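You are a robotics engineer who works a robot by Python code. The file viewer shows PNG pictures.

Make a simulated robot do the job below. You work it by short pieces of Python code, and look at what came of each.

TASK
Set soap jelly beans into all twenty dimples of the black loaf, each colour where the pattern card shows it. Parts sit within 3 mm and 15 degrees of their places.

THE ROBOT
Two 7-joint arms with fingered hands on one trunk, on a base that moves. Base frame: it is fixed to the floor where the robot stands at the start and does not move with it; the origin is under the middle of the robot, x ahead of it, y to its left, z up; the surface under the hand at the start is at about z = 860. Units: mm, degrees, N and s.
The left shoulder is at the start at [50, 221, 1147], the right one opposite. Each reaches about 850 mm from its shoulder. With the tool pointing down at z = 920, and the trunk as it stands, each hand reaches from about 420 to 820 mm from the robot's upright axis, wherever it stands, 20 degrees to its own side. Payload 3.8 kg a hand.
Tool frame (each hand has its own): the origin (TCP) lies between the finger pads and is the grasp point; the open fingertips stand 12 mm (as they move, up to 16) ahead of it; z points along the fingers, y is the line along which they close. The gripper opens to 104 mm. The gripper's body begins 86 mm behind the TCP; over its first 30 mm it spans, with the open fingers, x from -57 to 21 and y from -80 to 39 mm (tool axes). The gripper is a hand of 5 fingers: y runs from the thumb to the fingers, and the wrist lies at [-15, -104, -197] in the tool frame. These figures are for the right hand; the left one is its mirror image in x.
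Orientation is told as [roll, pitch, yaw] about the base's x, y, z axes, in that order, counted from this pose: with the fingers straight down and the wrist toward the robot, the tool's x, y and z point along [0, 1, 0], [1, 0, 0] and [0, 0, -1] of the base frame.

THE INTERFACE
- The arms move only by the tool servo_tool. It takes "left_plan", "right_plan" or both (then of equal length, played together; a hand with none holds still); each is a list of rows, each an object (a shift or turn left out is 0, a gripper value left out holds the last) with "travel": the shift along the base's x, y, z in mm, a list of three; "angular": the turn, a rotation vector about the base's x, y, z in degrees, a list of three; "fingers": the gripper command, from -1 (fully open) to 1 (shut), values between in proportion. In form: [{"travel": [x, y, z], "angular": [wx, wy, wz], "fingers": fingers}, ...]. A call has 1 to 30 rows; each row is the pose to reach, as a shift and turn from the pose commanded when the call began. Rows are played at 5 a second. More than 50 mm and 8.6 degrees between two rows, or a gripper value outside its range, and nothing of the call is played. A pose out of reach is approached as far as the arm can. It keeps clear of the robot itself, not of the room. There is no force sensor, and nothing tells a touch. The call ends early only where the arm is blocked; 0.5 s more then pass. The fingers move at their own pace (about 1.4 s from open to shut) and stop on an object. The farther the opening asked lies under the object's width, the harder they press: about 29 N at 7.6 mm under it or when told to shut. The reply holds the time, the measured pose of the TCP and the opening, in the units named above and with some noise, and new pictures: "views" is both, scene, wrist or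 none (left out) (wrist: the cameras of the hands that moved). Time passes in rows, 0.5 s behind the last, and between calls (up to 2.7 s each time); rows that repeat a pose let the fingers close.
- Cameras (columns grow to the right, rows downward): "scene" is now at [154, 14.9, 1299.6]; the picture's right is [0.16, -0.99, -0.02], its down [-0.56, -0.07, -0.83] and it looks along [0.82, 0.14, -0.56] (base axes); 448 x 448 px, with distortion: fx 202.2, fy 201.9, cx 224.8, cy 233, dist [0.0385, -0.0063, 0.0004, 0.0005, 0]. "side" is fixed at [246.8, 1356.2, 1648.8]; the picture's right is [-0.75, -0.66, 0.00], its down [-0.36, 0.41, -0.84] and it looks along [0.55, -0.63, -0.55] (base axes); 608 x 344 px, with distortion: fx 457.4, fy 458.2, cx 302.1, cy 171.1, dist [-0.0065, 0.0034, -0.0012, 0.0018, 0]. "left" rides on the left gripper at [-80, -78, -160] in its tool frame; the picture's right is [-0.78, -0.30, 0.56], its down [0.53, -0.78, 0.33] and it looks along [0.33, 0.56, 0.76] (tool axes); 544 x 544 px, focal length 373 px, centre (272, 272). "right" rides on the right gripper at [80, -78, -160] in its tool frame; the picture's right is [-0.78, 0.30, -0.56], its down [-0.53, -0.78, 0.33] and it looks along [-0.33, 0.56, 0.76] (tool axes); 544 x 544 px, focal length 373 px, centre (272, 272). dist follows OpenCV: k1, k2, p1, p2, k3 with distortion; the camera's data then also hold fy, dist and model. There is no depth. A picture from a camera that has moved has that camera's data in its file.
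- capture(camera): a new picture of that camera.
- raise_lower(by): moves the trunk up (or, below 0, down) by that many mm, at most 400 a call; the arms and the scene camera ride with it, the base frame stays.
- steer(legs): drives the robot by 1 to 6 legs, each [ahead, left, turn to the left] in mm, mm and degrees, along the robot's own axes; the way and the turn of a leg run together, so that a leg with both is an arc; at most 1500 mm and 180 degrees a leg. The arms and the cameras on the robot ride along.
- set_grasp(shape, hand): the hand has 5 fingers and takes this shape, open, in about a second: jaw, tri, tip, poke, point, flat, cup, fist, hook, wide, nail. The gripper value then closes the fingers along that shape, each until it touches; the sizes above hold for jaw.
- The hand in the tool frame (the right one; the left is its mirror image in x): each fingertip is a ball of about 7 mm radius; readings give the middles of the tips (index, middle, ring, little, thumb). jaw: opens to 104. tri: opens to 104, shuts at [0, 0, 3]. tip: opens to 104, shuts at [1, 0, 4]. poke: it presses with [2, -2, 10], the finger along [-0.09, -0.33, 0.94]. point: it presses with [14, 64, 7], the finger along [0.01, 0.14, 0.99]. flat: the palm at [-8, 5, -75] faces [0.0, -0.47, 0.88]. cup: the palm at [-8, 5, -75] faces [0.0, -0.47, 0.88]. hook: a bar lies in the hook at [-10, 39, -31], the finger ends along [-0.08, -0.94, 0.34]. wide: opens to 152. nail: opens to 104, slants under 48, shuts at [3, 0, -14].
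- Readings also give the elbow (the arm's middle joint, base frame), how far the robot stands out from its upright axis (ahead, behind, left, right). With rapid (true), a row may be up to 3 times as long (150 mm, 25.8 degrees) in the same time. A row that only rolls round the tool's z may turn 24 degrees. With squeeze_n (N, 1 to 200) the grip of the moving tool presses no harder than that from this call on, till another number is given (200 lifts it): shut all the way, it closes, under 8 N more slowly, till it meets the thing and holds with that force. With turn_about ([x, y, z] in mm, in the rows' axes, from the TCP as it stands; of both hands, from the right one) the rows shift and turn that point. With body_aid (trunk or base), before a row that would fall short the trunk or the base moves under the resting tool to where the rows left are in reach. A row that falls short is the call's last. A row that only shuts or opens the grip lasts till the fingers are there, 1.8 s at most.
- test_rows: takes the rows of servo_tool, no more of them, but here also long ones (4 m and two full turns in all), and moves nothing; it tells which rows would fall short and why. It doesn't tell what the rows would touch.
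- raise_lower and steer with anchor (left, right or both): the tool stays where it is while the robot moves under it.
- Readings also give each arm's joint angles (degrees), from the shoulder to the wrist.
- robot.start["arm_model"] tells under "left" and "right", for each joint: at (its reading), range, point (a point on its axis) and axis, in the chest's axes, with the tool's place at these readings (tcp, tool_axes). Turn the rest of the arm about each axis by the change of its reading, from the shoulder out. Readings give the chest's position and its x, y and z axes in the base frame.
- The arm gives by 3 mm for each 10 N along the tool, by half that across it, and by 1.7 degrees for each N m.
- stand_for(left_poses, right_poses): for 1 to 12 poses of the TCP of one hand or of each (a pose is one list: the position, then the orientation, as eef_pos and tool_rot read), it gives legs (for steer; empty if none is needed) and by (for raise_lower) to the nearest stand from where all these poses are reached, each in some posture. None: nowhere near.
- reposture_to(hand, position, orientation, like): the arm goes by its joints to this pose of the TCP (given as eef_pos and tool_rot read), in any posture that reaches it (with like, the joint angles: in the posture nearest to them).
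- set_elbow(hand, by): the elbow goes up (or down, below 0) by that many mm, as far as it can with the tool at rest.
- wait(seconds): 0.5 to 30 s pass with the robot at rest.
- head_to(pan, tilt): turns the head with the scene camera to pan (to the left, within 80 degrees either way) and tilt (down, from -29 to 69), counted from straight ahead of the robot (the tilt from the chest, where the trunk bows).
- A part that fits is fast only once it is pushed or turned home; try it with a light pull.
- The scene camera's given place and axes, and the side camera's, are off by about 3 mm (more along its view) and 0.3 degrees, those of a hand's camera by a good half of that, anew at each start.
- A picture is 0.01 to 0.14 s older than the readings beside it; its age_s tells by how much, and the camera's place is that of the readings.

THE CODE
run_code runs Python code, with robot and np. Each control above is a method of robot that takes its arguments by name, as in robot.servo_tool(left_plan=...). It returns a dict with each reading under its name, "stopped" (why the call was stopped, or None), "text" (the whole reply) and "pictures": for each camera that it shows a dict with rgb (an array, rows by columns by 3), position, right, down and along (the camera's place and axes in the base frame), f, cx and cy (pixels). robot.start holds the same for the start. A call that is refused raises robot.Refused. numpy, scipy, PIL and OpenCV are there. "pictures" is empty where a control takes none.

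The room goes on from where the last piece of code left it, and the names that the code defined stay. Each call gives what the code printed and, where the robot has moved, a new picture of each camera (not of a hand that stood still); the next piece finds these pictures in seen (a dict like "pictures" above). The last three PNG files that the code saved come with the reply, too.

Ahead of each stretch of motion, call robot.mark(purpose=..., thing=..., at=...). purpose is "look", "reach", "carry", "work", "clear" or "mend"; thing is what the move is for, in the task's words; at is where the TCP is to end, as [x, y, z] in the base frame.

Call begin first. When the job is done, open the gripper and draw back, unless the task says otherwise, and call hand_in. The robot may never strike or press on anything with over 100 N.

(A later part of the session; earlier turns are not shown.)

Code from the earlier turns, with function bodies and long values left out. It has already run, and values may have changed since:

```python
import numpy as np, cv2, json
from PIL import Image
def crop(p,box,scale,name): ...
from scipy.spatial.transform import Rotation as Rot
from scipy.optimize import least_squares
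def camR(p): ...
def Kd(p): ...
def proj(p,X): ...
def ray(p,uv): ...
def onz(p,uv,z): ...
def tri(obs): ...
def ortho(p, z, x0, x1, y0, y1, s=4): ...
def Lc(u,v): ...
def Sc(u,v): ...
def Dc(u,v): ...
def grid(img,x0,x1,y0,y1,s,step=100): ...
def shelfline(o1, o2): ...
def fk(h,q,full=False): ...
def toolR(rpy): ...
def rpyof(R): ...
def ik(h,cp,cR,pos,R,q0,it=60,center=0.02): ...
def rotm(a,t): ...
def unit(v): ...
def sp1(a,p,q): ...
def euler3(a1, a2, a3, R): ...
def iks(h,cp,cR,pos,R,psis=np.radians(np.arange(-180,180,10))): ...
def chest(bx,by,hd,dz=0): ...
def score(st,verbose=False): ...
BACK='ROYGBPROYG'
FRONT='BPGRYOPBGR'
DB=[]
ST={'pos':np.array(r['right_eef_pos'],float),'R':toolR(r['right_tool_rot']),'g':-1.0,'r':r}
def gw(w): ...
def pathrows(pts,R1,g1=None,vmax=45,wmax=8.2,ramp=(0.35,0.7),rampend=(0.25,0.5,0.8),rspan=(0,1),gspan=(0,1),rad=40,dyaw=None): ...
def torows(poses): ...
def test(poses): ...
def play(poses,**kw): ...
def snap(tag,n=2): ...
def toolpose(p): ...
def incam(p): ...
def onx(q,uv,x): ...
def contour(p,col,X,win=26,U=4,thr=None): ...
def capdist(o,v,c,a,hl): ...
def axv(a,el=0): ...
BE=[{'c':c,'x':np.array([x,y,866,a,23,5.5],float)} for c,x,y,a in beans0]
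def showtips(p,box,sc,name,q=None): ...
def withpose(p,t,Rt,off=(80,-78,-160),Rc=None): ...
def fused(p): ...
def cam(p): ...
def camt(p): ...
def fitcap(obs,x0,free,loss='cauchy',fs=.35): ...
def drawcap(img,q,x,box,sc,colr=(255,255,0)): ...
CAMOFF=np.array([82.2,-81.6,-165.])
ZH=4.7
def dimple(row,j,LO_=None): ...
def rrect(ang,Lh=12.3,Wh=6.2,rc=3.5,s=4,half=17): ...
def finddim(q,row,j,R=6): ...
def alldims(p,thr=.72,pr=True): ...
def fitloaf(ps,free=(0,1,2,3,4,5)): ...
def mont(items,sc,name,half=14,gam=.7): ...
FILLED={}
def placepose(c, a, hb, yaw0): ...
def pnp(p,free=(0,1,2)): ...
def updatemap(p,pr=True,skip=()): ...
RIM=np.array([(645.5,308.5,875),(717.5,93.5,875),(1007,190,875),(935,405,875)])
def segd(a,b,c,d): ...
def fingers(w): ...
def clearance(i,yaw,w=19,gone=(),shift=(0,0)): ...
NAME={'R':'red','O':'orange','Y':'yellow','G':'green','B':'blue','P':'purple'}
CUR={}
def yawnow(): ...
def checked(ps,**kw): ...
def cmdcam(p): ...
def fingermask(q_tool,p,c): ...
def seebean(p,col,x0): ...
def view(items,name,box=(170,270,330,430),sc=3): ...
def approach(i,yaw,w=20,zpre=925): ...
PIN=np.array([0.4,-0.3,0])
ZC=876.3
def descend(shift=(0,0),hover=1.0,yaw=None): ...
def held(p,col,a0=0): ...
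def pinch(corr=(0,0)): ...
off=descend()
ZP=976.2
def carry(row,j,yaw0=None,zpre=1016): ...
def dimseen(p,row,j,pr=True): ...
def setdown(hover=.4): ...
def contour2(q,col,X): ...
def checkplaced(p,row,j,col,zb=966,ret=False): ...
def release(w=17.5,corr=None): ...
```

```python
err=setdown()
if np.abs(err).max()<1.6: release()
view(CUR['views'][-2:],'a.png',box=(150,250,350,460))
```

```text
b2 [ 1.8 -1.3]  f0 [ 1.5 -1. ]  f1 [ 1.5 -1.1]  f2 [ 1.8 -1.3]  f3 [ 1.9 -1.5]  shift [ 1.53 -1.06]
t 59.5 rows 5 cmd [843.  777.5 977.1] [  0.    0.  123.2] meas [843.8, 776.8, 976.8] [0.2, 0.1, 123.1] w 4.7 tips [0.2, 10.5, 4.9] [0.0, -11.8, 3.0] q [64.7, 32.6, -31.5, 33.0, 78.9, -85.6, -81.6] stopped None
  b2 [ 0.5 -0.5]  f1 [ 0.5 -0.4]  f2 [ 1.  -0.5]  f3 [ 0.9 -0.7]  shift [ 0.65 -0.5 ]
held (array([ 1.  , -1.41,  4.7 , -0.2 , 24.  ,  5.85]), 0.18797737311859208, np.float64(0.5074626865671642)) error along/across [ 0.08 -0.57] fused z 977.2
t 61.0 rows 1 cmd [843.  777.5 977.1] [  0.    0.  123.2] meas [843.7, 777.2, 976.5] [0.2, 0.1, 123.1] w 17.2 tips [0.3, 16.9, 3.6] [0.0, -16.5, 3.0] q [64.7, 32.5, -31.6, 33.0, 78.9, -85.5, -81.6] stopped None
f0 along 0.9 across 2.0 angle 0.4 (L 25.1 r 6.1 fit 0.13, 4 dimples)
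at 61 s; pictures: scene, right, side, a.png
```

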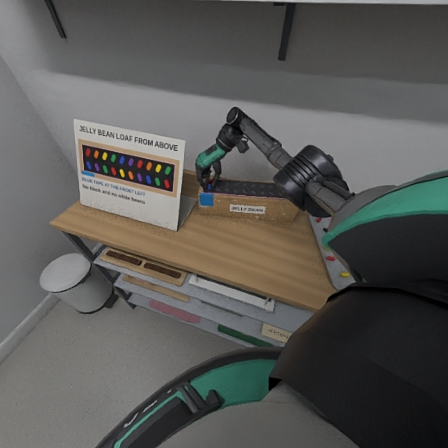

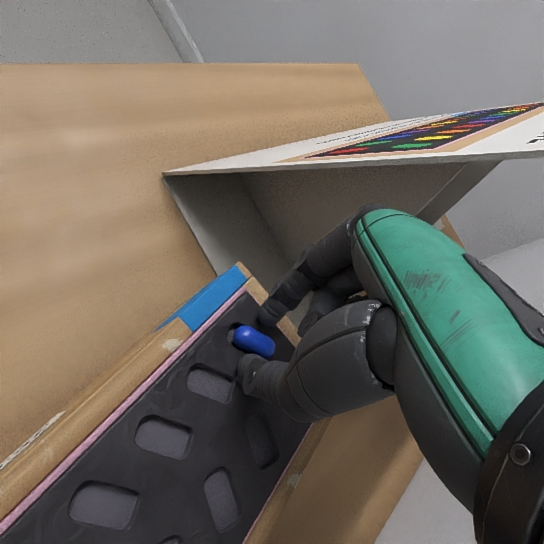

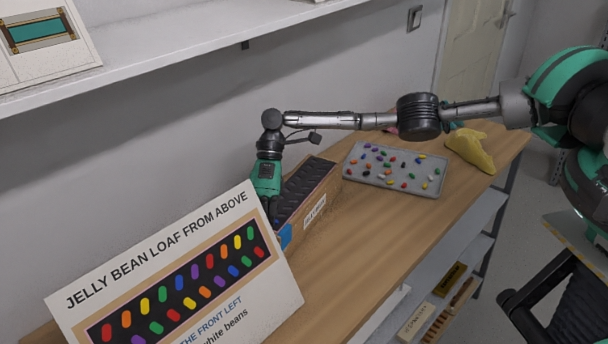

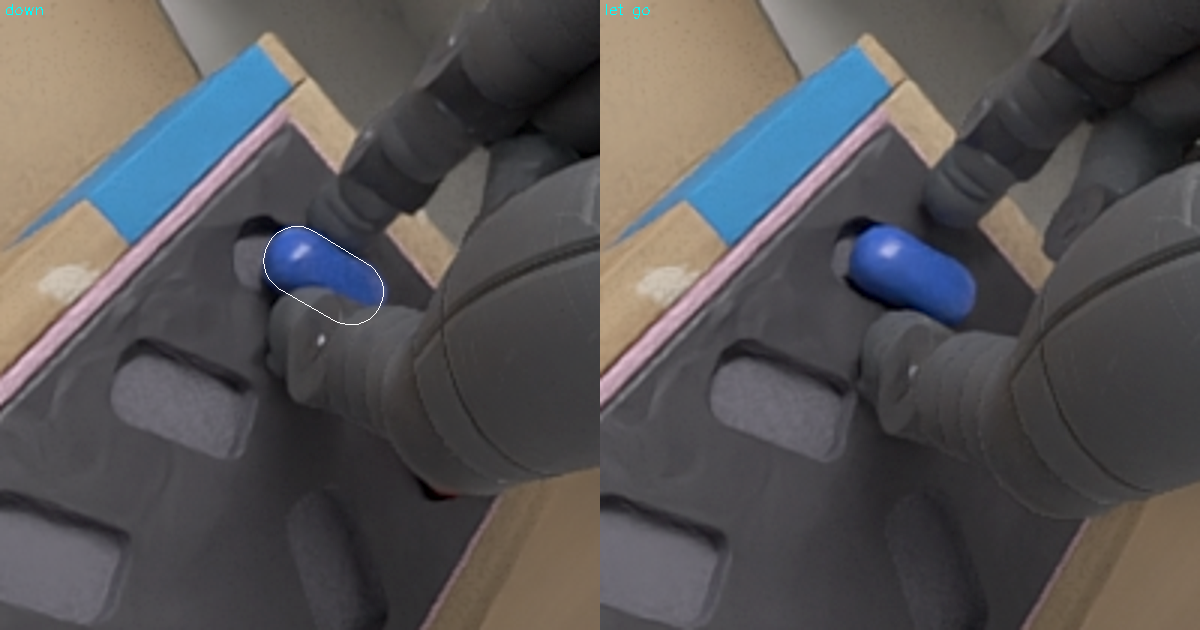

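```python
def fetch(i,yaw,row,j,w=20,shift=(0,0),yaw0=None):
    x=approach(i,yaw,w)
    if x is None or np.linalg.norm(x[:2]-BE[i]['x'][:2])>4 or np.linalg.norm(x[:2]-ST['pos'][:2])>8: view(CUR['views'],'a.png'); raise RuntimeError('bean not where expected')
    off=descend(shift)
    if off is None or abs(off[0]+shift[0])>2.5 or abs(off[1]+shift[1])>2.5: view(CUR['views'],'a.png'); raise RuntimeError('bean off centre')
    pinch(corr=(off[0] if abs(off[0])>.8 else 0,0))
    hb=CUR['hb']
    if np.abs(hb[:2]).max()>3.5: view(CUR['views'],'a.png'); raise RuntimeError('poor pinch')
    ok=carry(row,j,yaw0); view(CUR['views'],'a.png',box=(185,280,305,420))
    if not ok: raise RuntimeError('bean lost')
def put():
    err=setdown()
    if np.abs(err).max()<1.3: release()
    elif np.abs(err).max()<2.5: release(corr=CUR['dxy'])
    else: print('NOT RELEASED')
    view(CUR['views'][-2:],'b.png',box=(150,250,350,460))
def audit(p):
    for (row,j),col in FILLED.items():
        uv=proj(cmdcam(p),dimple(row,j)[0])[0]
        if 25<uv[0]<520 and 25<uv[1]<520:
            s=checkplaced(p,row,j,col)
            if s: print('  ',s)
fetch(5,BE[5]['x'][3]+90,'b',1)
audit(CUR['over'])
put()
```

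```text
t 64.7 rows 15 cmd [890.6 299.4 925. ] [ 0.   0.  61.9] meas [891.0, 300.9, 924.2] [0.1, -0.2, 62.0] w 17.7 tips [0.3, 16.9, 3.6] [0.7, -18.0, 2.6] q [-34.9, 44.9, 57.2, 80.0, 84.6, -71.0, -57.0] stopped None
  moved/updated 7 G [ 2.46  1.06 -0.28]
bean [889.64 299.44 -28.51] (0.08, np.float64(0.9)) map [890.05 300.14 -28.38] dz -0.24
t 66.1 rows 5 cmd [890.1 299.5 877.5] [ 0.   0.  61.5] meas [892.0, 300.3, 876.1] [0.1, -0.1, 61.5] w 17.7 tips [0.3, 16.9, 3.6] [0.7, -18.0, 2.6] q [-31.2, 43.4, 51.7, 74.7, 83.7, -66.9, -61.4] stopped None
in tool frame [ 0.18 -0.17] angle 90.3 (0.11, np.float64(0.95)) dz -0.85
t 67.5 rows 2 cmd [890.1 299.5 876.5] [ 0.   0.  61.5] meas [891.9, 300.5, 875.8] [0.0, -0.2, 61.5] w 7.0 tips [1.4, 12.1, 4.5] [-0.6, -10.5, 2.6] q [-31.1, 43.3, 51.7, 74.6, 83.7, -66.9, -61.5] stopped None
held (array([ 0.5 , -0.19,  4.7 , -1.83, 24.  ,  5.85]), 0.14995126027232253, np.float64(0.5348837209302325))
t 71.5 rows 16 cmd [ 888.6  754.9 1016. ] [ 0.   0.  83.4] meas [889.9, 755.0, 1015.6] [-0.2, 0.3, 83.4] w 7.0 tips [0.8, 10.5, 4.0] [-0.6, -10.5, 2.6] q [51.8, 46.0, -27.6, 61.9, 70.9, -70.4, -33.5] stopped None
held (array([ 0.93,  0.07,  4.7 , -4.63, 24.  ,  5.85]), 0.1638176944304015, np.float64(0.4696969696969697))
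   b0 along -1.7 across 0.6 angle -4.0 (L 24.3 r 6.1 fit 0.15, 6 dimples)
   f0 along 1.1 across 1.8 angle -0.5 (L 24.9 r 6.4 fit 0.13, 6 dimples)
  b1 [ 0.8 -1.2]  b2 [ 1.  -1.4]  b3 [ 1.4 -1.5]  f1 [ 0.7 -1.1]  f2 [ 0.7 -1.3]  f3 [ 0.9 -1.6]  shift [ 0.83 -1.22]
t 72.8 rows 5 cmd [889.9 753.3 976.4] [ 0.  0. 82.] meas [891.5, 753.5, 976.4] [-0.1, 0.3, 81.9] w 6.9 tips [0.8, 10.5, 4.0] [-0.6, -10.5, 2.6] q [48.4, 44.9, -27.3, 59.8, 70.4, -65.9, -34.8] stopped None
  b3 [-0.  -0.7]  f1 [-0.4 -0.3]  f2 [-0.2 -0.4]  f3 [-0.3 -0.7]  shift [-0.26 -0.45]
held (array([ 0.74,  0.06,  4.7 , -3.04, 24.  ,  5.85]), 0.1992877063585814, np.float64(0.45925925925925926)) error along/across [ 1.36 -0.65] fused z 977.0
t 74.4 rows 2 cmd [888.6 754.1 976.4] [ 0.  0. 82.] meas [888.8, 755.2, 975.6] [-0.1, 0.3, 81.9] w 19.4 tips [-0.1, 17.8, 5.0] [-0.9, -17.1, 3.2] q [48.3, 44.9, -27.4, 60.3, 70.3, -65.9, -34.4] stopped None
b1 along -1.5 across -0.2 angle -7.5 (L 23.9 r 6.2 fit 0.15, 4 dimples)
at 74 s; pictures: scene, right, side, a.png, b.png
```

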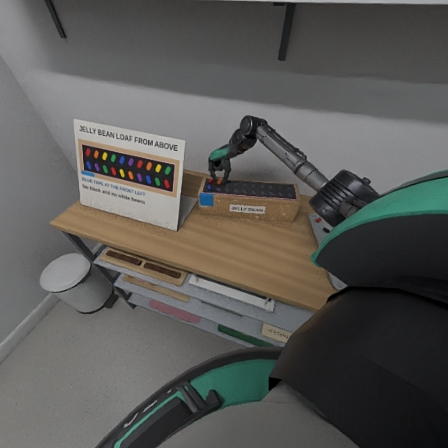

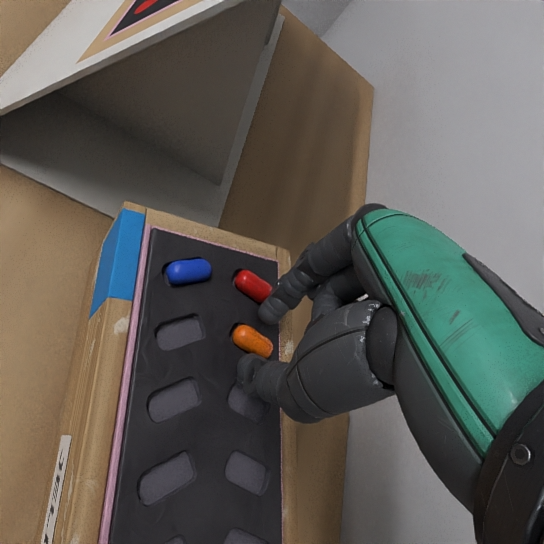

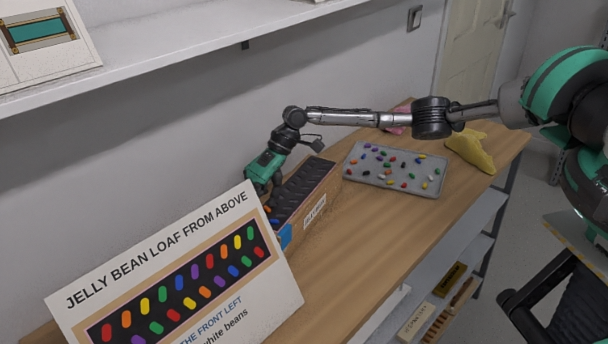

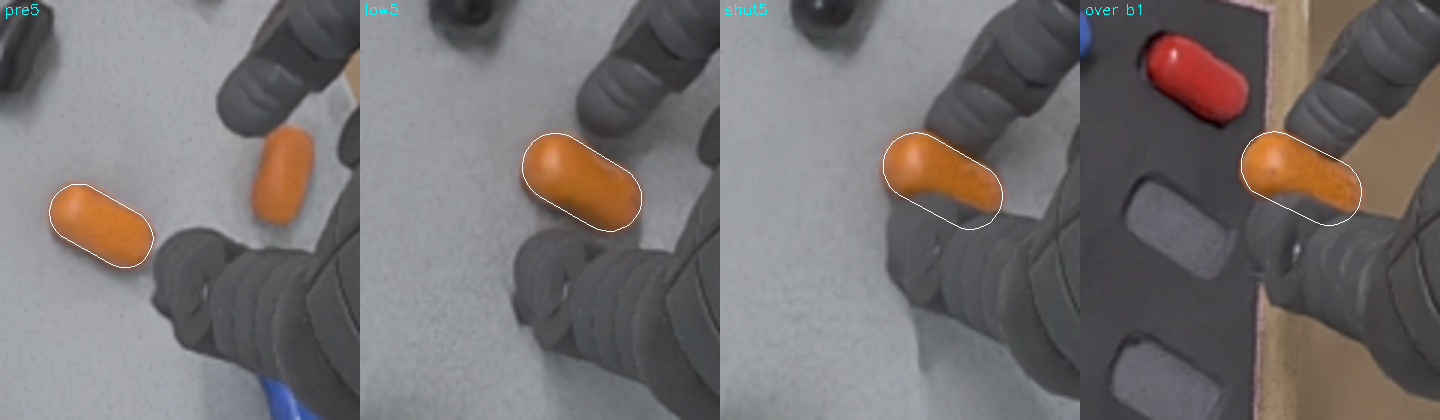

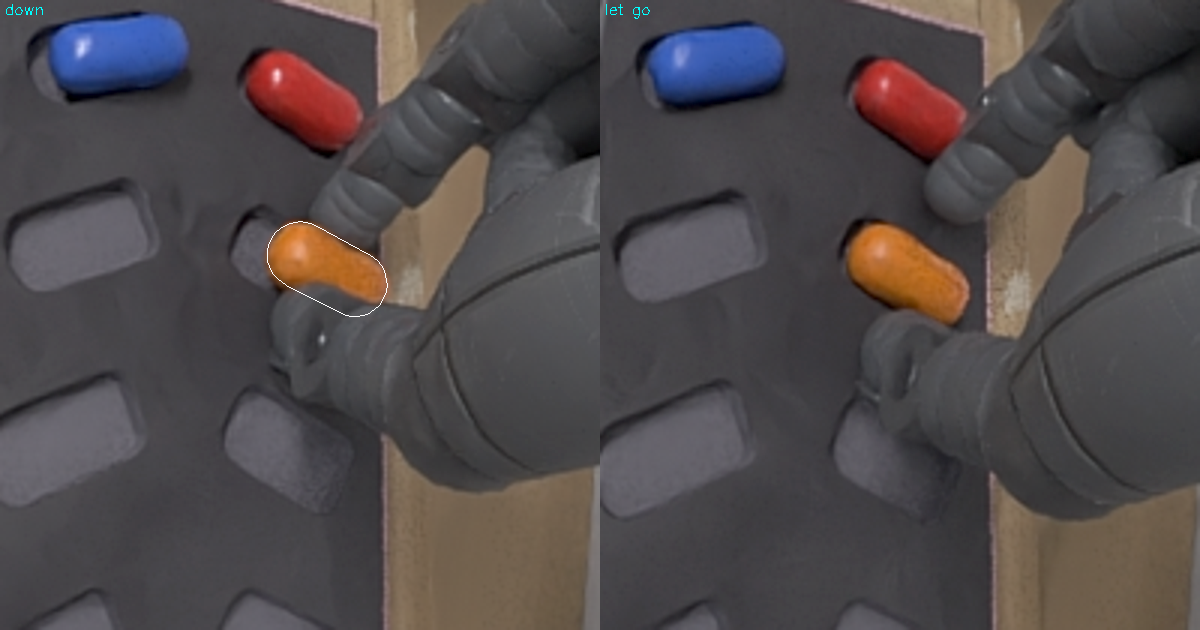

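```python
audit(CUR['rel_p'])
def contactw(ob):
    ob=np.radians(abs(ob)); d=13/np.cos(ob) if np.tan(ob)<6/13 else 6*np.sin(ob)+np.sqrt(169-(6*np.cos(ob))**2); return 2*d-14
def scan(i,ys,gone=()):
    print(i,BE[i]['x'][[0,1,3]])
    for yaw in ys:
        ob=(yaw-BE[i]['x'][3]-90+90)%180-90; w=contactw(ob)+6.5
        print('  yaw %d oblique %d w %.1f: %s'%(yaw,ob,w,clearance(i,yaw,w,gone)))
pp=[p for p in DB if p['tag']=='pre14'][0]
b=(690,900,70,260)
im=grid(ortho(cam(pp),876,*b,s=4),*b,4,20)
for k in range(4):
    a_,b_=RIM[k],RIM[(k+1)%4]; cv2.line(im,(int((b[3]-a_[1])*4),int((b[1]-a_[0])*4)),(int((b[3]-b_[1])*4),int((b[1]-b_[0])*4)),(255,0,0),1)
Image.fromarray(im).save('a.png')
pp=[p for p in DB if p['tag']=='pre5'][0]
b=(760,1020,160,430)
im=grid(ortho(cam(pp),876,*b,s=3.5),*b,3.5,20)
for k in range(4):
    a_,b_=RIM[k],RIM[(k+1)%4]; cv2.line(im,(int((b[3]-a_[1])*3.5),int((b[1]-a_[0])*3.5)),(int((b[3]-b_[1])*3.5),int((b[1]-b_[0])*3.5)),(255,0,0),1)
Image.fromarray(im).save('b.png')
scan(16,range(20,121,10))
```

```text
b0 along -2.1 across 0.6 angle -3.0 (L 23.0 r 5.9 fit 0.19, 4 dimples)
   f0 along -0.6 across 1.9 angle 0.5 (L 24.4 r 6.1 fit 0.12, 4 dimples)
   b1 along -1.5 across -0.2 angle -7.5 (L 23.9 r 6.2 fit 0.15, 4 dimples)
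16 [790.09 138.01  27.64]
  yaw 20 oblique 82 w 30.3: idx 11.4(rim) 15.2(15), thb 8.0(rim) 30.3(15)
  yaw 30 oblique -87 w 30.5: idx 11.5(15) 15.2(rim), thb 3.6(rim) 32.9(15)
  yaw 40 oblique -77 w 30.1: idx 7.7(15) 18.8(rim), thb -0.6(rim) 34.7(15)
  yaw 50 oblique -67 w 29.2: idx 4.0(15) 21.9(rim), thb -4.2(rim) 35.7(15)
  yaw 60 oblique -57 w 27.8: idx 0.4(15) 24.4(rim), thb -7.0(rim) 36.1(15)
  yaw 70 oblique -47 w 26.1: idx -2.3(15) 26.2(rim), thb -8.9(rim) 36.0(15)
  yaw 80 oblique -37 w 24.0: idx -3.3(15) 27.1(rim), thb -9.7(rim) 35.2(15)
  yaw 90 oblique -27 w 21.8: idx -1.9(15) 27.3(rim), thb -10.1(rim) 34.0(15)
  yaw 100 oblique -17 w 19.8: idx 0.3(15) 27.1(rim), thb -9.9(rim) 32.6(15)
  yaw 110 oblique -7 w 18.7: idx 2.8(15) 26.7(rim), thb -9.6(rim) 31.4(15)
  yaw 120 oblique 2 w 18.5: idx 5.4(15) 26.3(rim), thb -9.5(rim) 30.2(15)
at 74 s; pictures: a.png, b.png
```

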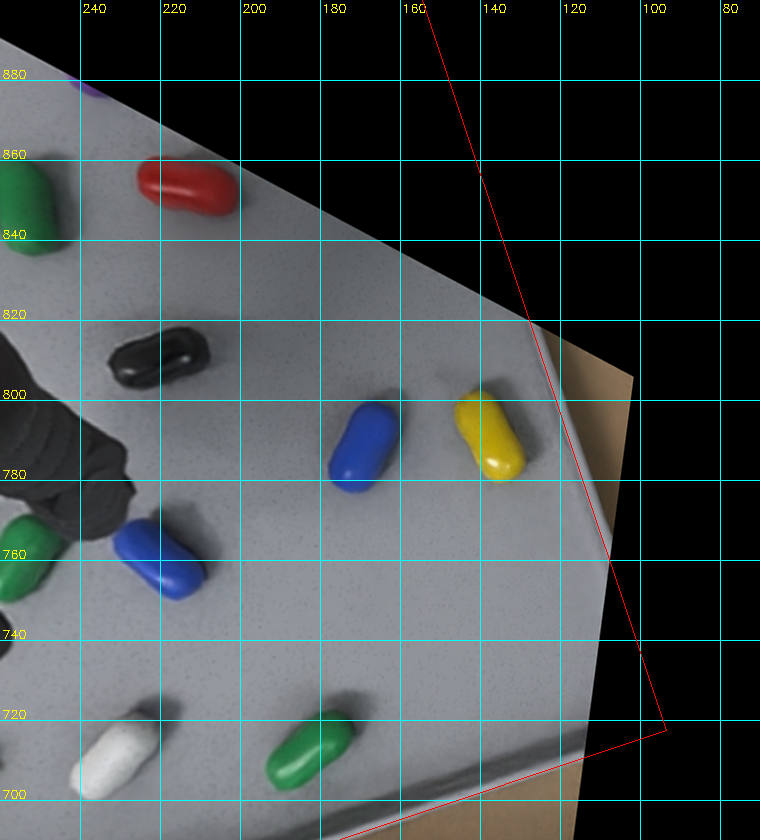

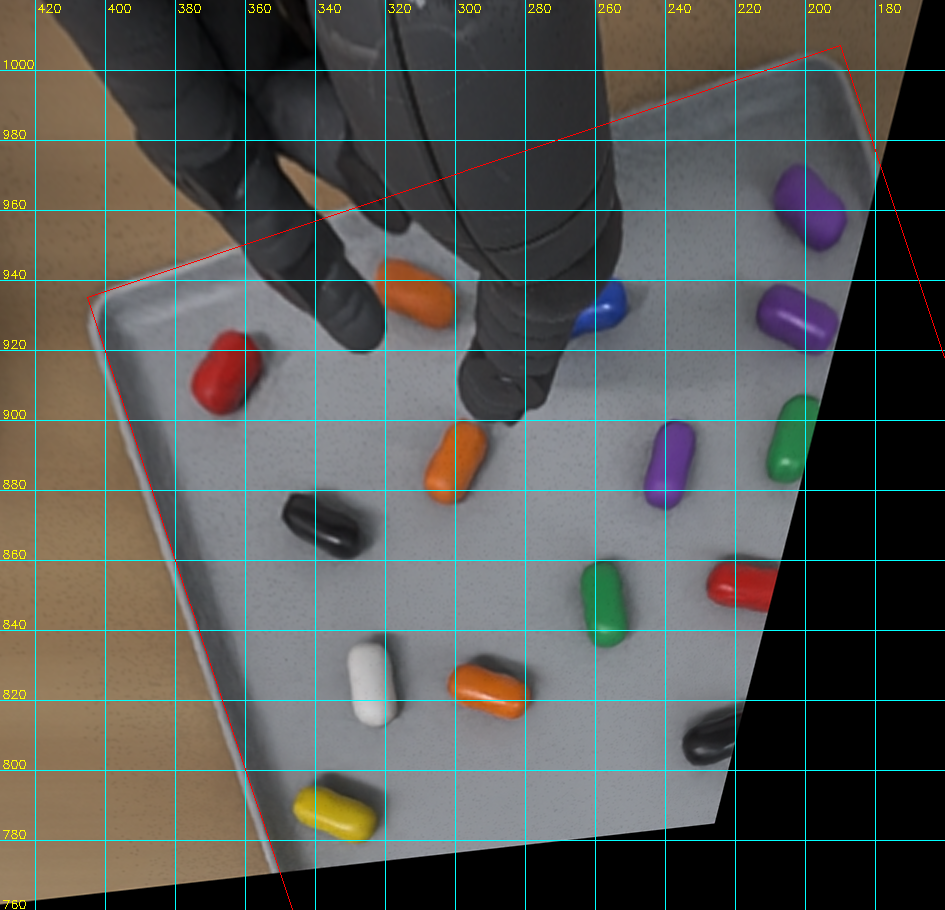

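```python
def put():
    err=setdown(hover=1.0)
    if np.abs(err).max()<1.7: release()
    elif np.abs(err).max()<2.8: release(corr=CUR['dxy']*.7)
    else: print('NOT RELEASED')
    view(CUR['views'][-2:],'b.png',box=(150,250,350,460))
scan(11,range(-30,60,10)); scan(11,range(130,171,10))
scan(19,range(10,50,10))
fetch(19,BE[19]['x'][3]+90,'b',2)
audit(CUR['over'])
put()
```

```text
11 [787.31 334.97  68.87]
  yaw -30 oblique -8 w 18.8: idx 3.4(bw) 19.8(10), thb -5.5(rim) 14.4(12)
  yaw -20 oblique 1 w 18.5: idx 2.3(bw) 21.1(rim), thb -3.1(rim) 11.0(12)
  yaw -10 oblique 11 w 19.0: idx 2.5(bw) 18.9(rim), thb -0.4(rim) 7.7(12)
  yaw 0 oblique 21 w 20.4: idx 3.9(bw) 16.6(rim), thb 2.6(rim) 4.7(12)
  yaw 10 oblique 31 w 22.6: idx 6.3(bw) 14.0(rim), thb 2.6(12) 6.0(rim)
  yaw 20 oblique 41 w 24.8: idx 9.5(bw) 10.7(rim), thb 2.1(12) 9.7(rim)
  yaw 30 oblique 51 w 26.7: idx 6.7(rim) 12.9(bw), thb 2.5(12) 13.5(rim)
  yaw 40 oblique 61 w 28.4: idx 2.5(rim) 16.5(bw), thb 3.9(12) 17.3(rim)
  yaw 50 oblique 71 w 29.6: idx -1.5(rim) 20.2(bw), thb 6.6(12) 21.1(rim)
11 [787.31 334.97  68.87]
  yaw 130 oblique -28 w 22.1: idx -7.2(rim) 23.0(12), thb 5.8(bw) 13.8(10)
  yaw 140 oblique -18 w 20.0: idx -5.2(rim) 19.9(12), thb 3.0(bw) 14.8(10)
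  yaw 150 oblique -8 w 18.8: idx -3.0(rim) 16.7(12), thb 0.8(bw) 17.0(10)
  yaw 160 oblique 1 w 18.5: idx -0.7(rim) 13.4(12), thb -0.2(bw) 19.9(rim)
  yaw 170 oblique 11 w 19.0: idx 1.9(rim) 10.1(12), thb -0.0(bw) 17.5(rim)
19 [702.35 281.53 -72.69]
  yaw 10 oblique -7 w 18.7: idx 25.2(12) 26.0(13), thb 10.6(rim) 30.0(rim)
  yaw 20 oblique 2 w 18.5: idx 22.7(12) 29.9(13), thb 10.4(rim) 27.6(bw)
  yaw 30 oblique 12 w 19.2: idx 21.1(12) 30.9(rim), thb 10.6(rim) 24.6(bw)
  yaw 40 oblique 22 w 20.7: idx 20.5(12) 26.6(rim), thb 11.2(rim) 21.3(bw)
t 78.2 rows 15 cmd [702.3 281.5 925. ] [ 0.   0.  17.3] meas [702.3, 281.4, 923.8] [0.2, -0.1, 17.2] w 22.8 tips [0.2, 17.5, 3.5] [0.8, -17.8, 3.0] q [69.3, 146.9, -121.6, 134.0, 17.4, -19.3, 74.1] stopped None
bean [702.75 283.55 -73.33] (0.11, np.float64(0.97)) map [702.45 282.51 -72.99] dz -0.51
t 79.7 rows 5 cmd [703.1 283.3 877.8] [ 0.   0.  16.7] meas [704.5, 285.6, 876.7] [0.2, -0.1, 16.8] w 22.8 tips [0.2, 17.5, 3.5] [0.8, -17.8, 3.0] q [74.0, 139.3, -130.4, 128.2, -1.1, -21.4, 91.1] stopped None
in tool frame [-0.86 -0.9 ] angle 88.9 (0.09, np.float64(0.84)) dz -0.2
t 81.3 rows 2 cmd [703.4 282.4 876.8] [ 0.   0.  16.7] meas [705.1, 283.3, 877.0] [0.2, -0.1, 16.8] w 10.8 tips [1.2, 11.1, 4.0] [-0.3, -13.0, 2.9] q [74.0, 139.4, -130.4, 128.1, -1.1, -21.2, 91.0] stopped None
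held (array([ 1.17, -0.7 ,  4.7 , -0.28, 24.  ,  5.85]), 0.1419121328009192, np.float64(0.5725190839694656))
t 85.1 rows 16 cmd [ 896.8  724.1 1016. ] [ 0.   0.  83.4] meas [897.8, 724.8, 1015.2] [0.0, -0.2, 83.2] w 10.9 tips [1.2, 11.1, 4.0] [-0.3, -13.0, 2.9] q [-56.5, 139.2, 7.4, 64.9, 11.5, 35.2, 106.1] stopped None
held (array([ 0.81, -0.11,  4.7 , -2.58, 24.  ,  5.85]), 0.1421181451640039, np.float64(0.5777777777777777))
   b0 along -1.7 across 0.7 angle -3.3 (L 24.4 r 5.9 fit 0.13, 5 dimples)
   f0 along -1.0 across 1.8 angle -0.4 (L 24.5 r 6.2 fit 0.14, 5 dimples)
   b1 along -1.7 across 0.3 angle -6.0 (L 24.3 r 6.2 fit 0.13, 7 dimples)
  b2 [ 0.5 -0.9]  b3 [ 0.7 -1.2]  b4 [ 0.9 -1.2]  f1 [-0.1 -0.4]  f2 [ 0.2 -0.9]  f3 [ 0.3 -1.1]  f4 [ 0.6 -1.1]  shift [ 0.45 -0.92]
t 86.4 rows 5 cmd [896.8 722.6 977.5] [ 0.   0.  82.6] meas [898.9, 723.0, 976.1] [0.0, -0.2, 82.7] w 10.9 tips [1.2, 11.1, 4.0] [-0.3, -13.0, 2.9] q [-62.8, 138.2, 10.8, 63.0, 12.9, 32.7, 103.2] stopped None
  b4 [ 0.5 -1.3]  f1 [-0.1 -0.5]  f2 [ 0.3 -0.7]  f3 [ 0.5 -0.8]  f4 [ 0.5 -1. ]  shift [ 0.31 -0.82]
held (array([ 0.69,  0.25,  4.7 , -2.1 , 24.  ,  5.85]), 0.218002931492272, np.float64(0.5833333333333334)) error along/across [0.28 0.28] fused z 977.3
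t 87.7 rows 1 cmd [896.8 722.6 977.5] [ 0.   0.  82.6] meas [898.8, 722.9, 976.1] [0.0, -0.2, 82.8] w 17.1 tips [0.0, 15.8, 3.5] [0.3, -15.6, 3.4] q [-62.8, 138.2, 10.8, 63.0, 12.9, 32.6, 103.1] stopped None
b2 along -2.0 across -0.1 angle -5.0 (L 24.1 r 6.2 fit 0.14, 5 dimples)
at 88 s; pictures: scene, right, side, a.png, b.png
```

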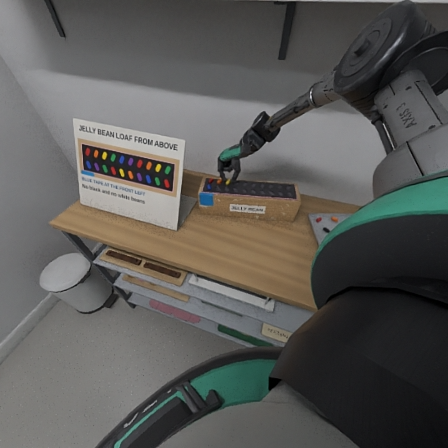

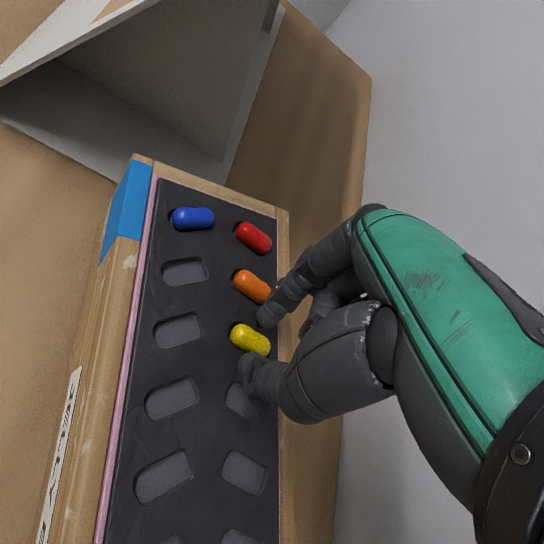

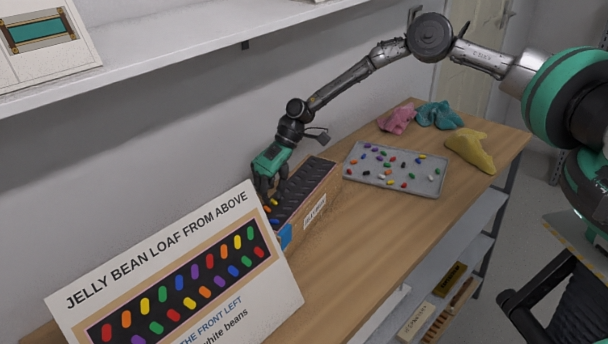

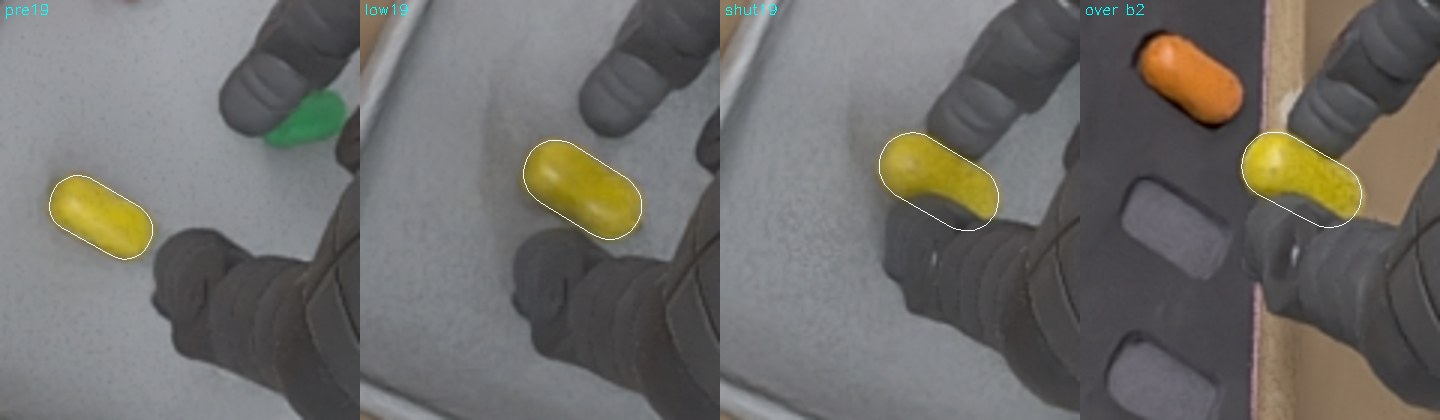

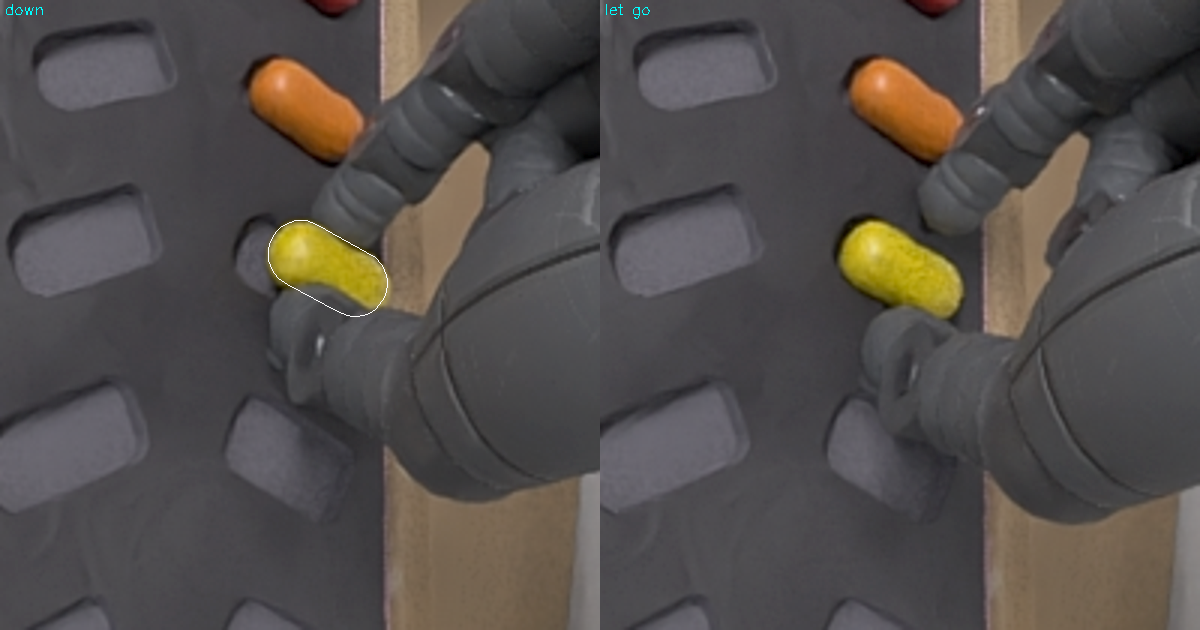

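```python
print(ST['r']['right_elbow'])
def locked(p):
    """camera pose of a picture, adjusted onto the dimple grid"""
    if 'lock' in p: return p['lock']
    t,Rt=fused(p); q0=cam(p); ds={}
    for rr in 'bf':
        for k in range(10):
            f=finddim(q0,rr,k)
            if f and f[1]>.82: ds[(rr,k)]=f[2]
    if len(ds)<2: p['lock']=None; return None
    def mk(d): return withpose(p,t+d[:3],Rot.from_rotvec(d[3:],degrees=True).as_matrix()@Rt,off=CAMOFF)
    def res(d):
        q=mk(d); return np.r_[np.concatenate([(proj(q,dimple(*k)[0])[0]-uv)/.6 for k,uv in ds.items()]),d[:3]/[2,2,.8],d[3:]/.15]
    s=least_squares(res,np.zeros(6),loss='soft_l1'); p['lock']=mk(s.x); p['nd']=len(ds); p['dlock']=s.x; return p['lock']
def multi(row,j,ps,free=(0,1,2,3,4,5,6)):
    c,a=dimple(row,j); obs=[]
    for p in ps:
        q=locked(p)
        if q is None: continue
        ct=contour(q,FILLED[(row,j)],np.r_[c[:2],966],thr=.75)
        if ct is None: continue
        k=fingermask(camt(p),p,ct)
        if k.mean()>.9 and len(ct)>60: obs.append((q,ct[k]))
    x,e=fitcap(obs,np.r_[c[:2],966,a,24,5.85,0],list(free),loss='soft_l1'); d=x[:3]-c
    print('%s%d n=%d along %.1f across %.1f z %.1f angle %.1f tilt %.1f L %.1f r %.1f fit %.2f'%(row,j,len(obs),d@axv(a),d@axv(a+90),x[2],x[3]-a,x[6],x[4],x[5],e)); return x
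tags=[p['tag'] for p in DB]; i0=tags.index('after1')
lp=[p for p in DB[i0:] if p['cmd'][0][1]>450]
print([p['tag'] for p in lp])
multi('b',0,lp); multi('f',0,lp[3:]); multi('b',1,lp[6:])
for p in lp: print(p['tag'],p.get('nd'),p.get('dlock'))
# dimple outline from a close picture
q=locked(lp[-1]); c,a=dimple('f',2); b=(c[0]-22,c[0]+22,c[1]-22,c[1]+22)
q2=locked([p for p in lp if p['tag']=='let go'][0])
ims=[grid((255*(ortho(qq,963,*b,s=14)/255.)**.6).astype(np.uint8),*b,14,5) for qq in (q,q2)]
Image.fromarray(np.hstack(ims)).save('a.png'); print(c,a)
```

```text
[681.8, 446.5, 1348.8]
['after1', 'over f0', 'down', 'let go', 'over b1', 'down', 'let go', 'over b2', 'down', 'let go']
b0 n=7 along -1.4 across 0.9 z 964.7 angle -4.6 tilt 2.8 L 23.7 r 5.8 fit 0.27
f0 n=6 along 0.8 across 2.6 z 962.9 angle -1.3 tilt 4.7 L 24.3 r 6.0 fit 0.35
b1 n=3 along -1.4 across 0.4 z 964.4 angle -3.7 tilt -3.9 L 24.1 r 5.9 fit 0.26
after1 8 [-0.49  0.43 -0.81  0.01  0.02 -0.03]
over f0 4 [-1.01  0.38 -0.49  0.02  0.01 -0.03]
down 4 [-0.65  0.52 -0.27  0.01 -0.01 -0.05]
let go 3 [-0.87  0.69  0.1  -0.   -0.01 -0.03]
over b1 7 [-0.37  1.12 -1.67 -0.    0.01 -0.01]
down 4 [-0.04  0.48 -0.74  0.01 -0.01  0.03]
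let go 5 [-0.2   0.13 -0.63 -0.02 -0.    0.02]
over b2 9 [ 0.01  0.71 -2.32 -0.06  0.   -0.01]
down 6 [-0.39  0.55 -1.35 -0.03 -0.   -0.01]
let go 6 [ 0.02  0.62 -2.92 -0.08  0.01  0.02]
[856.72 714.32 961.2 ] 33.38
at 88 s; pictures: a.png
```

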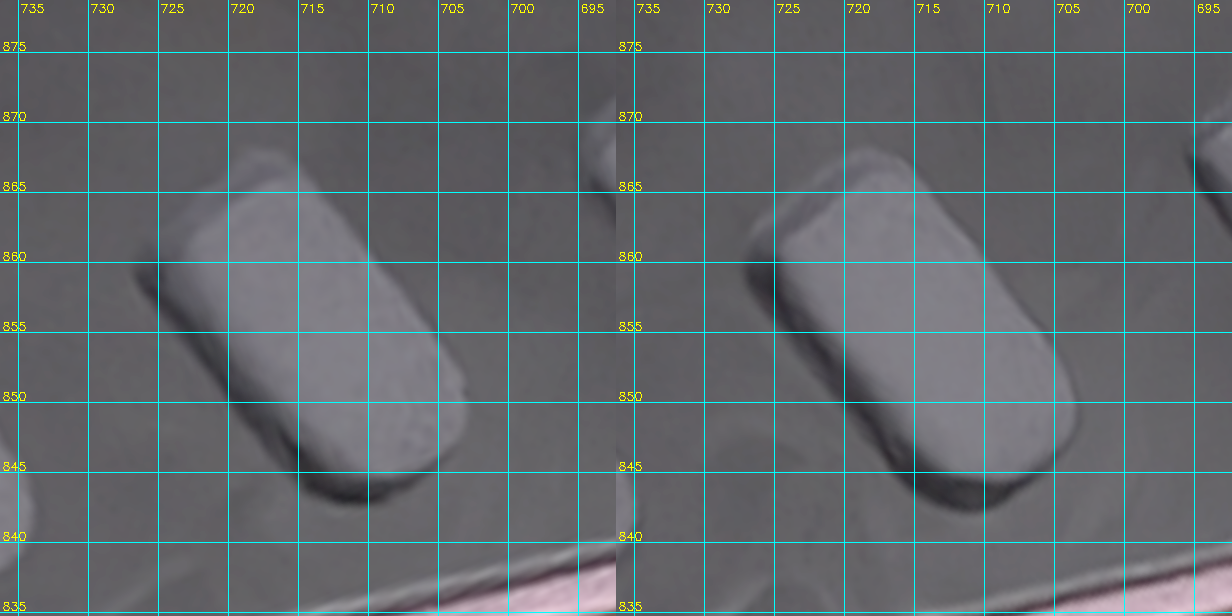

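```python
_ds=dimseen
def dimseen(p,row,j,pr=True):
    c,a=_ds(p,row,j,pr); return c+0.5*axv(a+90),a     # the shaded wall hides part of the light floor
_pp=placepose
def placepose(c,a,hb,yaw0):
    xy,yaw=_pp(c,a,hb,yaw0); return xy-(toolR([0,0,yaw])@np.array([.5,0,0]))[:2],yaw
_cp=checkplaced
def checkplaced(p,row,j,col,zb=964.8,ret=False): return _cp(p,row,j,col,zb,ret)
y7=BE[7]['x'][3]+90
print(clearance(7,y7))
fetch(7,y7,'b',3,w=19)
audit(CUR['over'])
put(); print(ST['r']['right_elbow'])
```

```text
idx 5.2(6) 22.2(1), thb 15.2(rim) 24.8(1)
t 91.2 rows 15 cmd [895.8 201.6 925. ] [ 0.   0.  73.3] meas [894.8, 203.5, 923.4] [-0.1, -0.4, 73.7] w 18.6 tips [0.0, 15.5, 5.0] [0.0, -16.6, 3.0] q [14.4, 102.6, -88.3, 55.2, 24.2, 61.6, 58.5] stopped None
bean [897.7  200.   -16.45] (0.11, np.float64(0.81)) map [896.36 201.37 -16.73] dz -0.13
t 92.7 rows 5 cmd [898.2 200.2 877.4] [ 0.   0.  73.6] meas [897.8, 202.3, 875.5] [-0.1, -0.2, 73.7] w 19.0 tips [0.0, 15.5, 5.0] [0.0, -16.6, 3.0] q [13.7, 92.9, -89.7, 44.9, 26.1, 62.8, 57.2] stopped None
in tool frame [1.47 0.12] angle 92.0 (0.16, np.float64(0.87)) dz -0.75
t 94.1 rows 2 cmd [896.8 200.6 876.4] [ 0.   0.  73.6] meas [897.6, 202.3, 876.5] [-0.2, -0.3, 73.6] w 6.5 tips [1.2, 10.1, 4.1] [0.2, -12.6, 3.1] q [13.6, 93.1, -89.8, 45.4, 26.3, 62.7, 56.9] stopped None
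held (array([ 0.92, -1.85,  4.7 ,  1.36, 24.  ,  5.85]), 0.17197483406777447, np.float64(0.49612403100775193))
t 97.8 rows 16 cmd [ 904.6  694.  1016. ] [ 0.   0.  83.4] meas [904.1, 695.2, 1015.0] [0.0, 0.2, 83.2] w 6.3 tips [1.2, 10.1, 4.1] [0.2, -12.6, 3.1] q [-53.6, 134.5, 7.3, 67.2, 6.0, 35.6, 106.7] stopped None
held (array([ 1.1 , -2.12,  4.7 ,  0.78, 24.  ,  5.85]), 0.1575344385139057, np.float64(0.5112781954887218))
   b0 along -1.4 across 1.2 angle -3.2 (L 24.3 r 6.1 fit 0.16, 4 dimples)
   f0 along -0.2 across 1.9 angle -0.2 (L 24.8 r 6.1 fit 0.12, 4 dimples)
   b1 along -1.4 across 0.6 angle -5.2 (L 25.0 r 6.2 fit 0.13, 6 dimples)
   b2 along -1.7 across 0.1 angle -2.4 (L 25.0 r 6.2 fit 0.16, 8 dimples)
  b3 [ 1.3 -1.5]  b4 [ 1.5 -1.7]  b5 [ 1.9 -1.8]  f1 [ 0.4 -1.1]  f2 [ 1.  -1.2]  f3 [ 1.1 -1.5]  f4 [ 1.1 -1.8]  f5 [ 1.3 -1.7]  shift [ 1.28 -1.55]
t 99.1 rows 5 cmd [906.1 693.3 977.2] [ 0.   0.  83.6] meas [906.8, 694.9, 976.8] [-0.1, 0.2, 83.7] w 6.3 tips [1.2, 10.1, 4.1] [0.2, -12.6, 3.1] q [-61.3, 133.4, 11.7, 63.9, 7.7, 34.4, 102.7] stopped None
  b5 [ 1.4 -1.4]  f3 [ 0.8 -0.7]  f4 [ 0.9 -1. ]  f5 [ 1. -1.]  shift [ 0.98 -0.98]
held (array([ 1.18, -1.87,  4.7 ,  1.66, 24.  ,  5.85]), 0.2023764534995003, np.float64(0.4925373134328358)) error along/across [ 0.78 -0.28] fused z 977.2
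t 100.3 rows 1 cmd [906.1 693.3 977.2] [ 0.   0.  83.6] meas [906.9, 694.5, 976.5] [-0.1, 0.2, 83.7] w 17.6 tips [1.1, 14.4, 4.4] [-0.7, -17.0, 3.1] q [-61.3, 133.4, 11.7, 63.9, 7.7, 34.3, 102.6] stopped None
b3 along -1.0 across 0.5 angle 0.6 (L 23.4 r 6.1 fit 0.12, 5 dimples)
[685.2, 421.4, 1347.4]
at 100 s; pictures: scene, right, side, a.png, b.png
```

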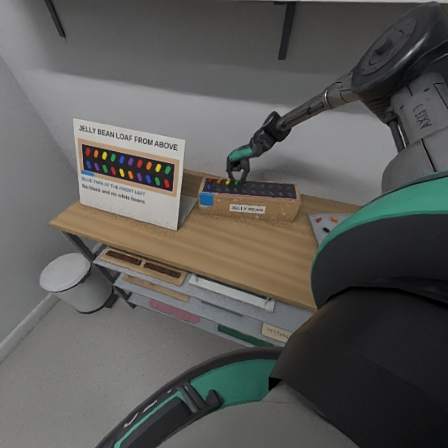

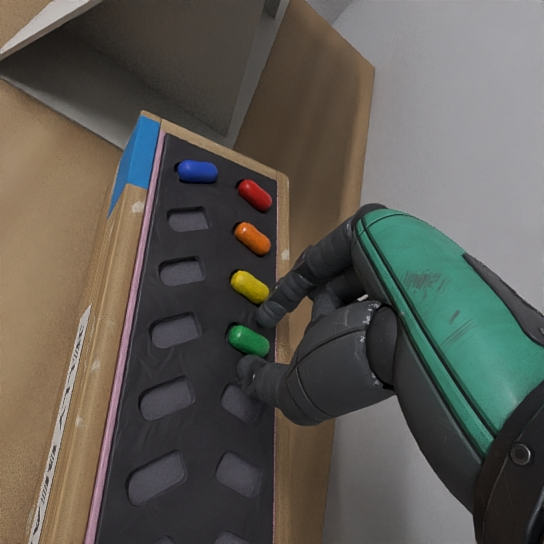

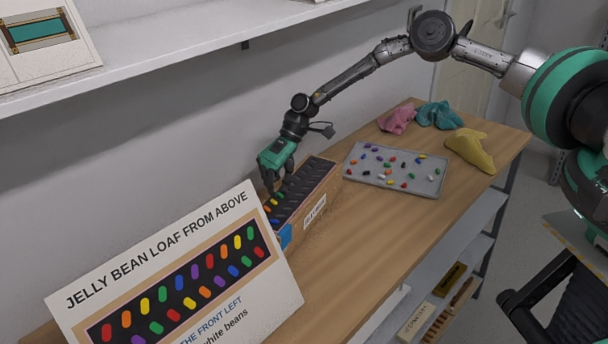

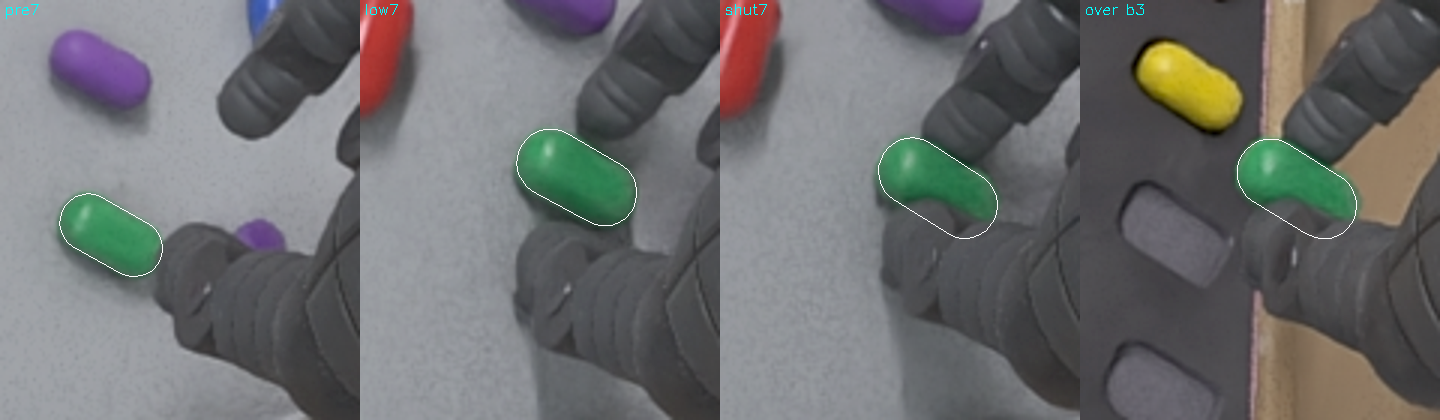

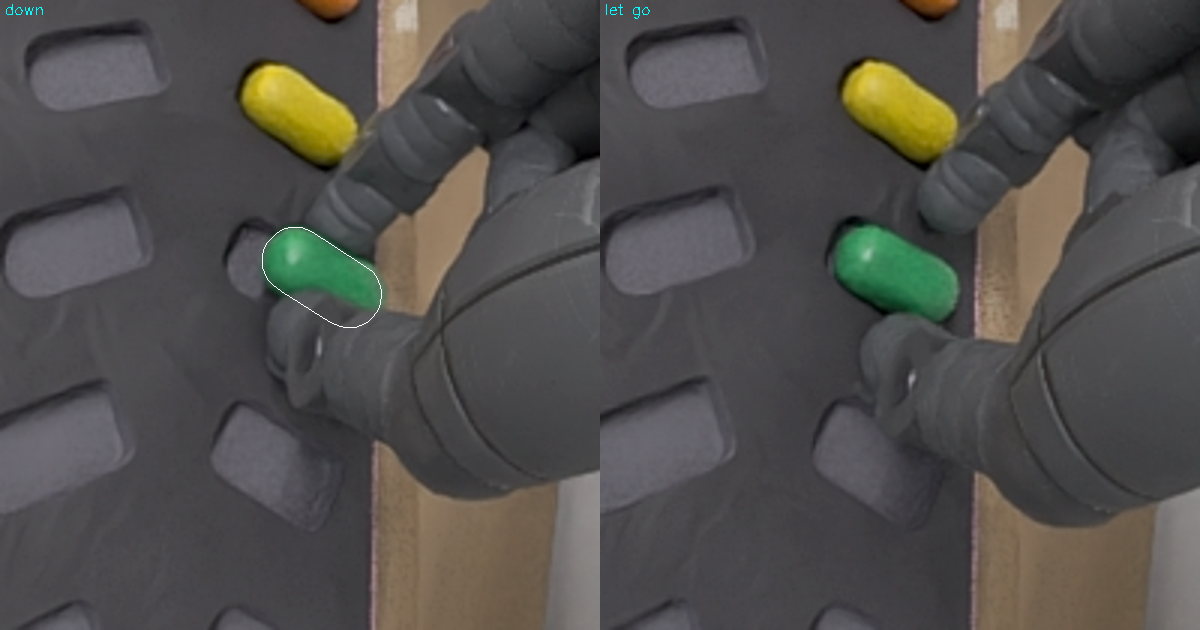

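```python
y6=BE[6]['x'][3]+90; print(clearance(6,y6))
def dry(seq):
    return test([(np.array(p,float),toolR([0,0,y]),ST['g']) for p,y in seq]).split('\n')[0]
c,a=dimple('f',1); bx=BE[6]['x']
t=dry([((900,690,1015),83),((895,390,1015),78),((bx[0],bx[1],925),y6),((bx[0],bx[1],877),y6),((bx[0],bx[1],935),y6),((880,390,1022),90),((c[0],c[1],1016),123),((c[0],c[1],977),123)])
print(t)
if t.startswith('every'):
    fetch(6,y6,'f',1,w=19); audit(CUR['over']); put(); print(ST['r']['right_elbow'])
```

```text
idx 25.9(9) 29.2(2), thb 15.7(8) 33.7(9)
every row is in reach
t 103.5 rows 14 cmd [889.2 237.5 925. ] [ 0.   0.  77.1] meas [891.1, 238.0, 925.8] [0.0, -0.2, 77.4] w 18.3 tips [0.4, 16.1, 3.7] [-0.4, -17.8, 2.7] q [15.0, 104.9, -83.3, 61.9, 18.1, 57.8, 59.7] stopped None
bean [888.94 237.14 -13.53] (0.1, np.float64(0.89)) map [889.4  237.4  -13.23] dz 0.63
t 104.9 rows 5 cmd [889.4 237.3 876.7] [ 0.   0.  76.5] meas [889.9, 237.8, 875.8] [0.1, -0.2, 76.4] w 18.3 tips [0.4, 16.1, 3.7] [-0.4, -17.8, 2.7] q [14.7, 97.1, -85.0, 55.5, 20.3, 56.7, 57.4] stopped None
in tool frame [-0.44 -0.3 ] angle 91.2 (0.15, np.float64(0.86)) dz -0.16
t 106.4 rows 2 cmd [889.4 237.3 875.7] [ 0.   0.  76.5] meas [890.3, 237.3, 875.9] [0.1, -0.2, 76.4] w 6.3 tips [0.9, 11.3, 3.6] [0.2, -11.2, 3.5] q [14.6, 96.9, -85.0, 55.2, 20.4, 56.9, 57.4] stopped None
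held (array([-0.28, -1.05,  4.7 , -2.89, 24.  ,  5.85]), 0.14918867423866589, np.float64(0.45454545454545453))
t 110.8 rows 17 cmd [ 848.9  746.5 1016. ] [  0.    0.  123.4] meas [849.1, 748.0, 1015.9] [0.0, 0.1, 123.4] w 5.4 tips [0.9, 10.3, 3.6] [0.2, -11.2, 3.5] q [63.1, 41.6, -36.5, 44.8, -92.4, 87.8, 103.6] stopped None
held (array([ 0.71, -0.87,  4.7 ,  3.45, 24.  ,  5.85]), 0.30769544156347006, np.float64(0.4726027397260274))
   f0 along -5.7 across 1.9 angle 4.7 (L 14.9 r 6.3 fit 0.30, 2 dimples)
   b1 along -70.3 across 8.7 angle -6.8 (L 163.3 r 6.1 fit 0.14, 3 dimples)
   b2 along -1.8 across -0.1 angle -3.9 (L 24.7 r 6.1 fit 0.19, 3 dimples)
   b3 along -0.8 across 0.3 angle 2.2 (L 24.3 r 5.9 fit 0.17, 3 dimples)
  f2 [ 0.9 -2. ]  f3 [ 1.1 -2.1]  f4 [ 1.3 -2.4]  shift [ 1.01 -2.08]
t 112.1 rows 5 cmd [850.5 745.2 977.3] [  0.    0.  124.4] meas [851.8, 745.9, 977.0] [-0.1, 0.0, 124.2] w 2.8 tips [0.9, 11.3, 5.2] [1.7, -12.0, 4.4] q [61.7, 39.5, -37.3, 39.6, -92.4, 85.3, 98.0] stopped None
  f3 [ 1.4 -1.5]  f4 [ 1.4 -1.6]  shift [ 1.41 -1.52]
held (array([ 1.07, -1.16,  4.7 ,  1.45, 24.  ,  5.85]), 0.21731111881255405, np.float64(0.5789473684210527)) error along/across [-0.5  -0.54] fused z 977.2
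t 113.6 rows 1 cmd [850.5 745.2 977.3] [  0.    0.  124.4] meas [851.8, 746.0, 976.8] [-0.2, 0.0, 124.2] w 18.3 tips [-0.1, 16.0, 4.1] [0.5, -16.8, 3.1] q [61.6, 39.5, -37.3, 39.7, -92.4, 85.2, 98.0] stopped None
f1 along -0.5 across 2.3 angle 3.0 (L 24.5 r 6.1 fit 0.19, 2 dimples)
[667.8, 457.7, 1185.8]
at 114 s; pictures: scene, right, side, a.png, b.png
```

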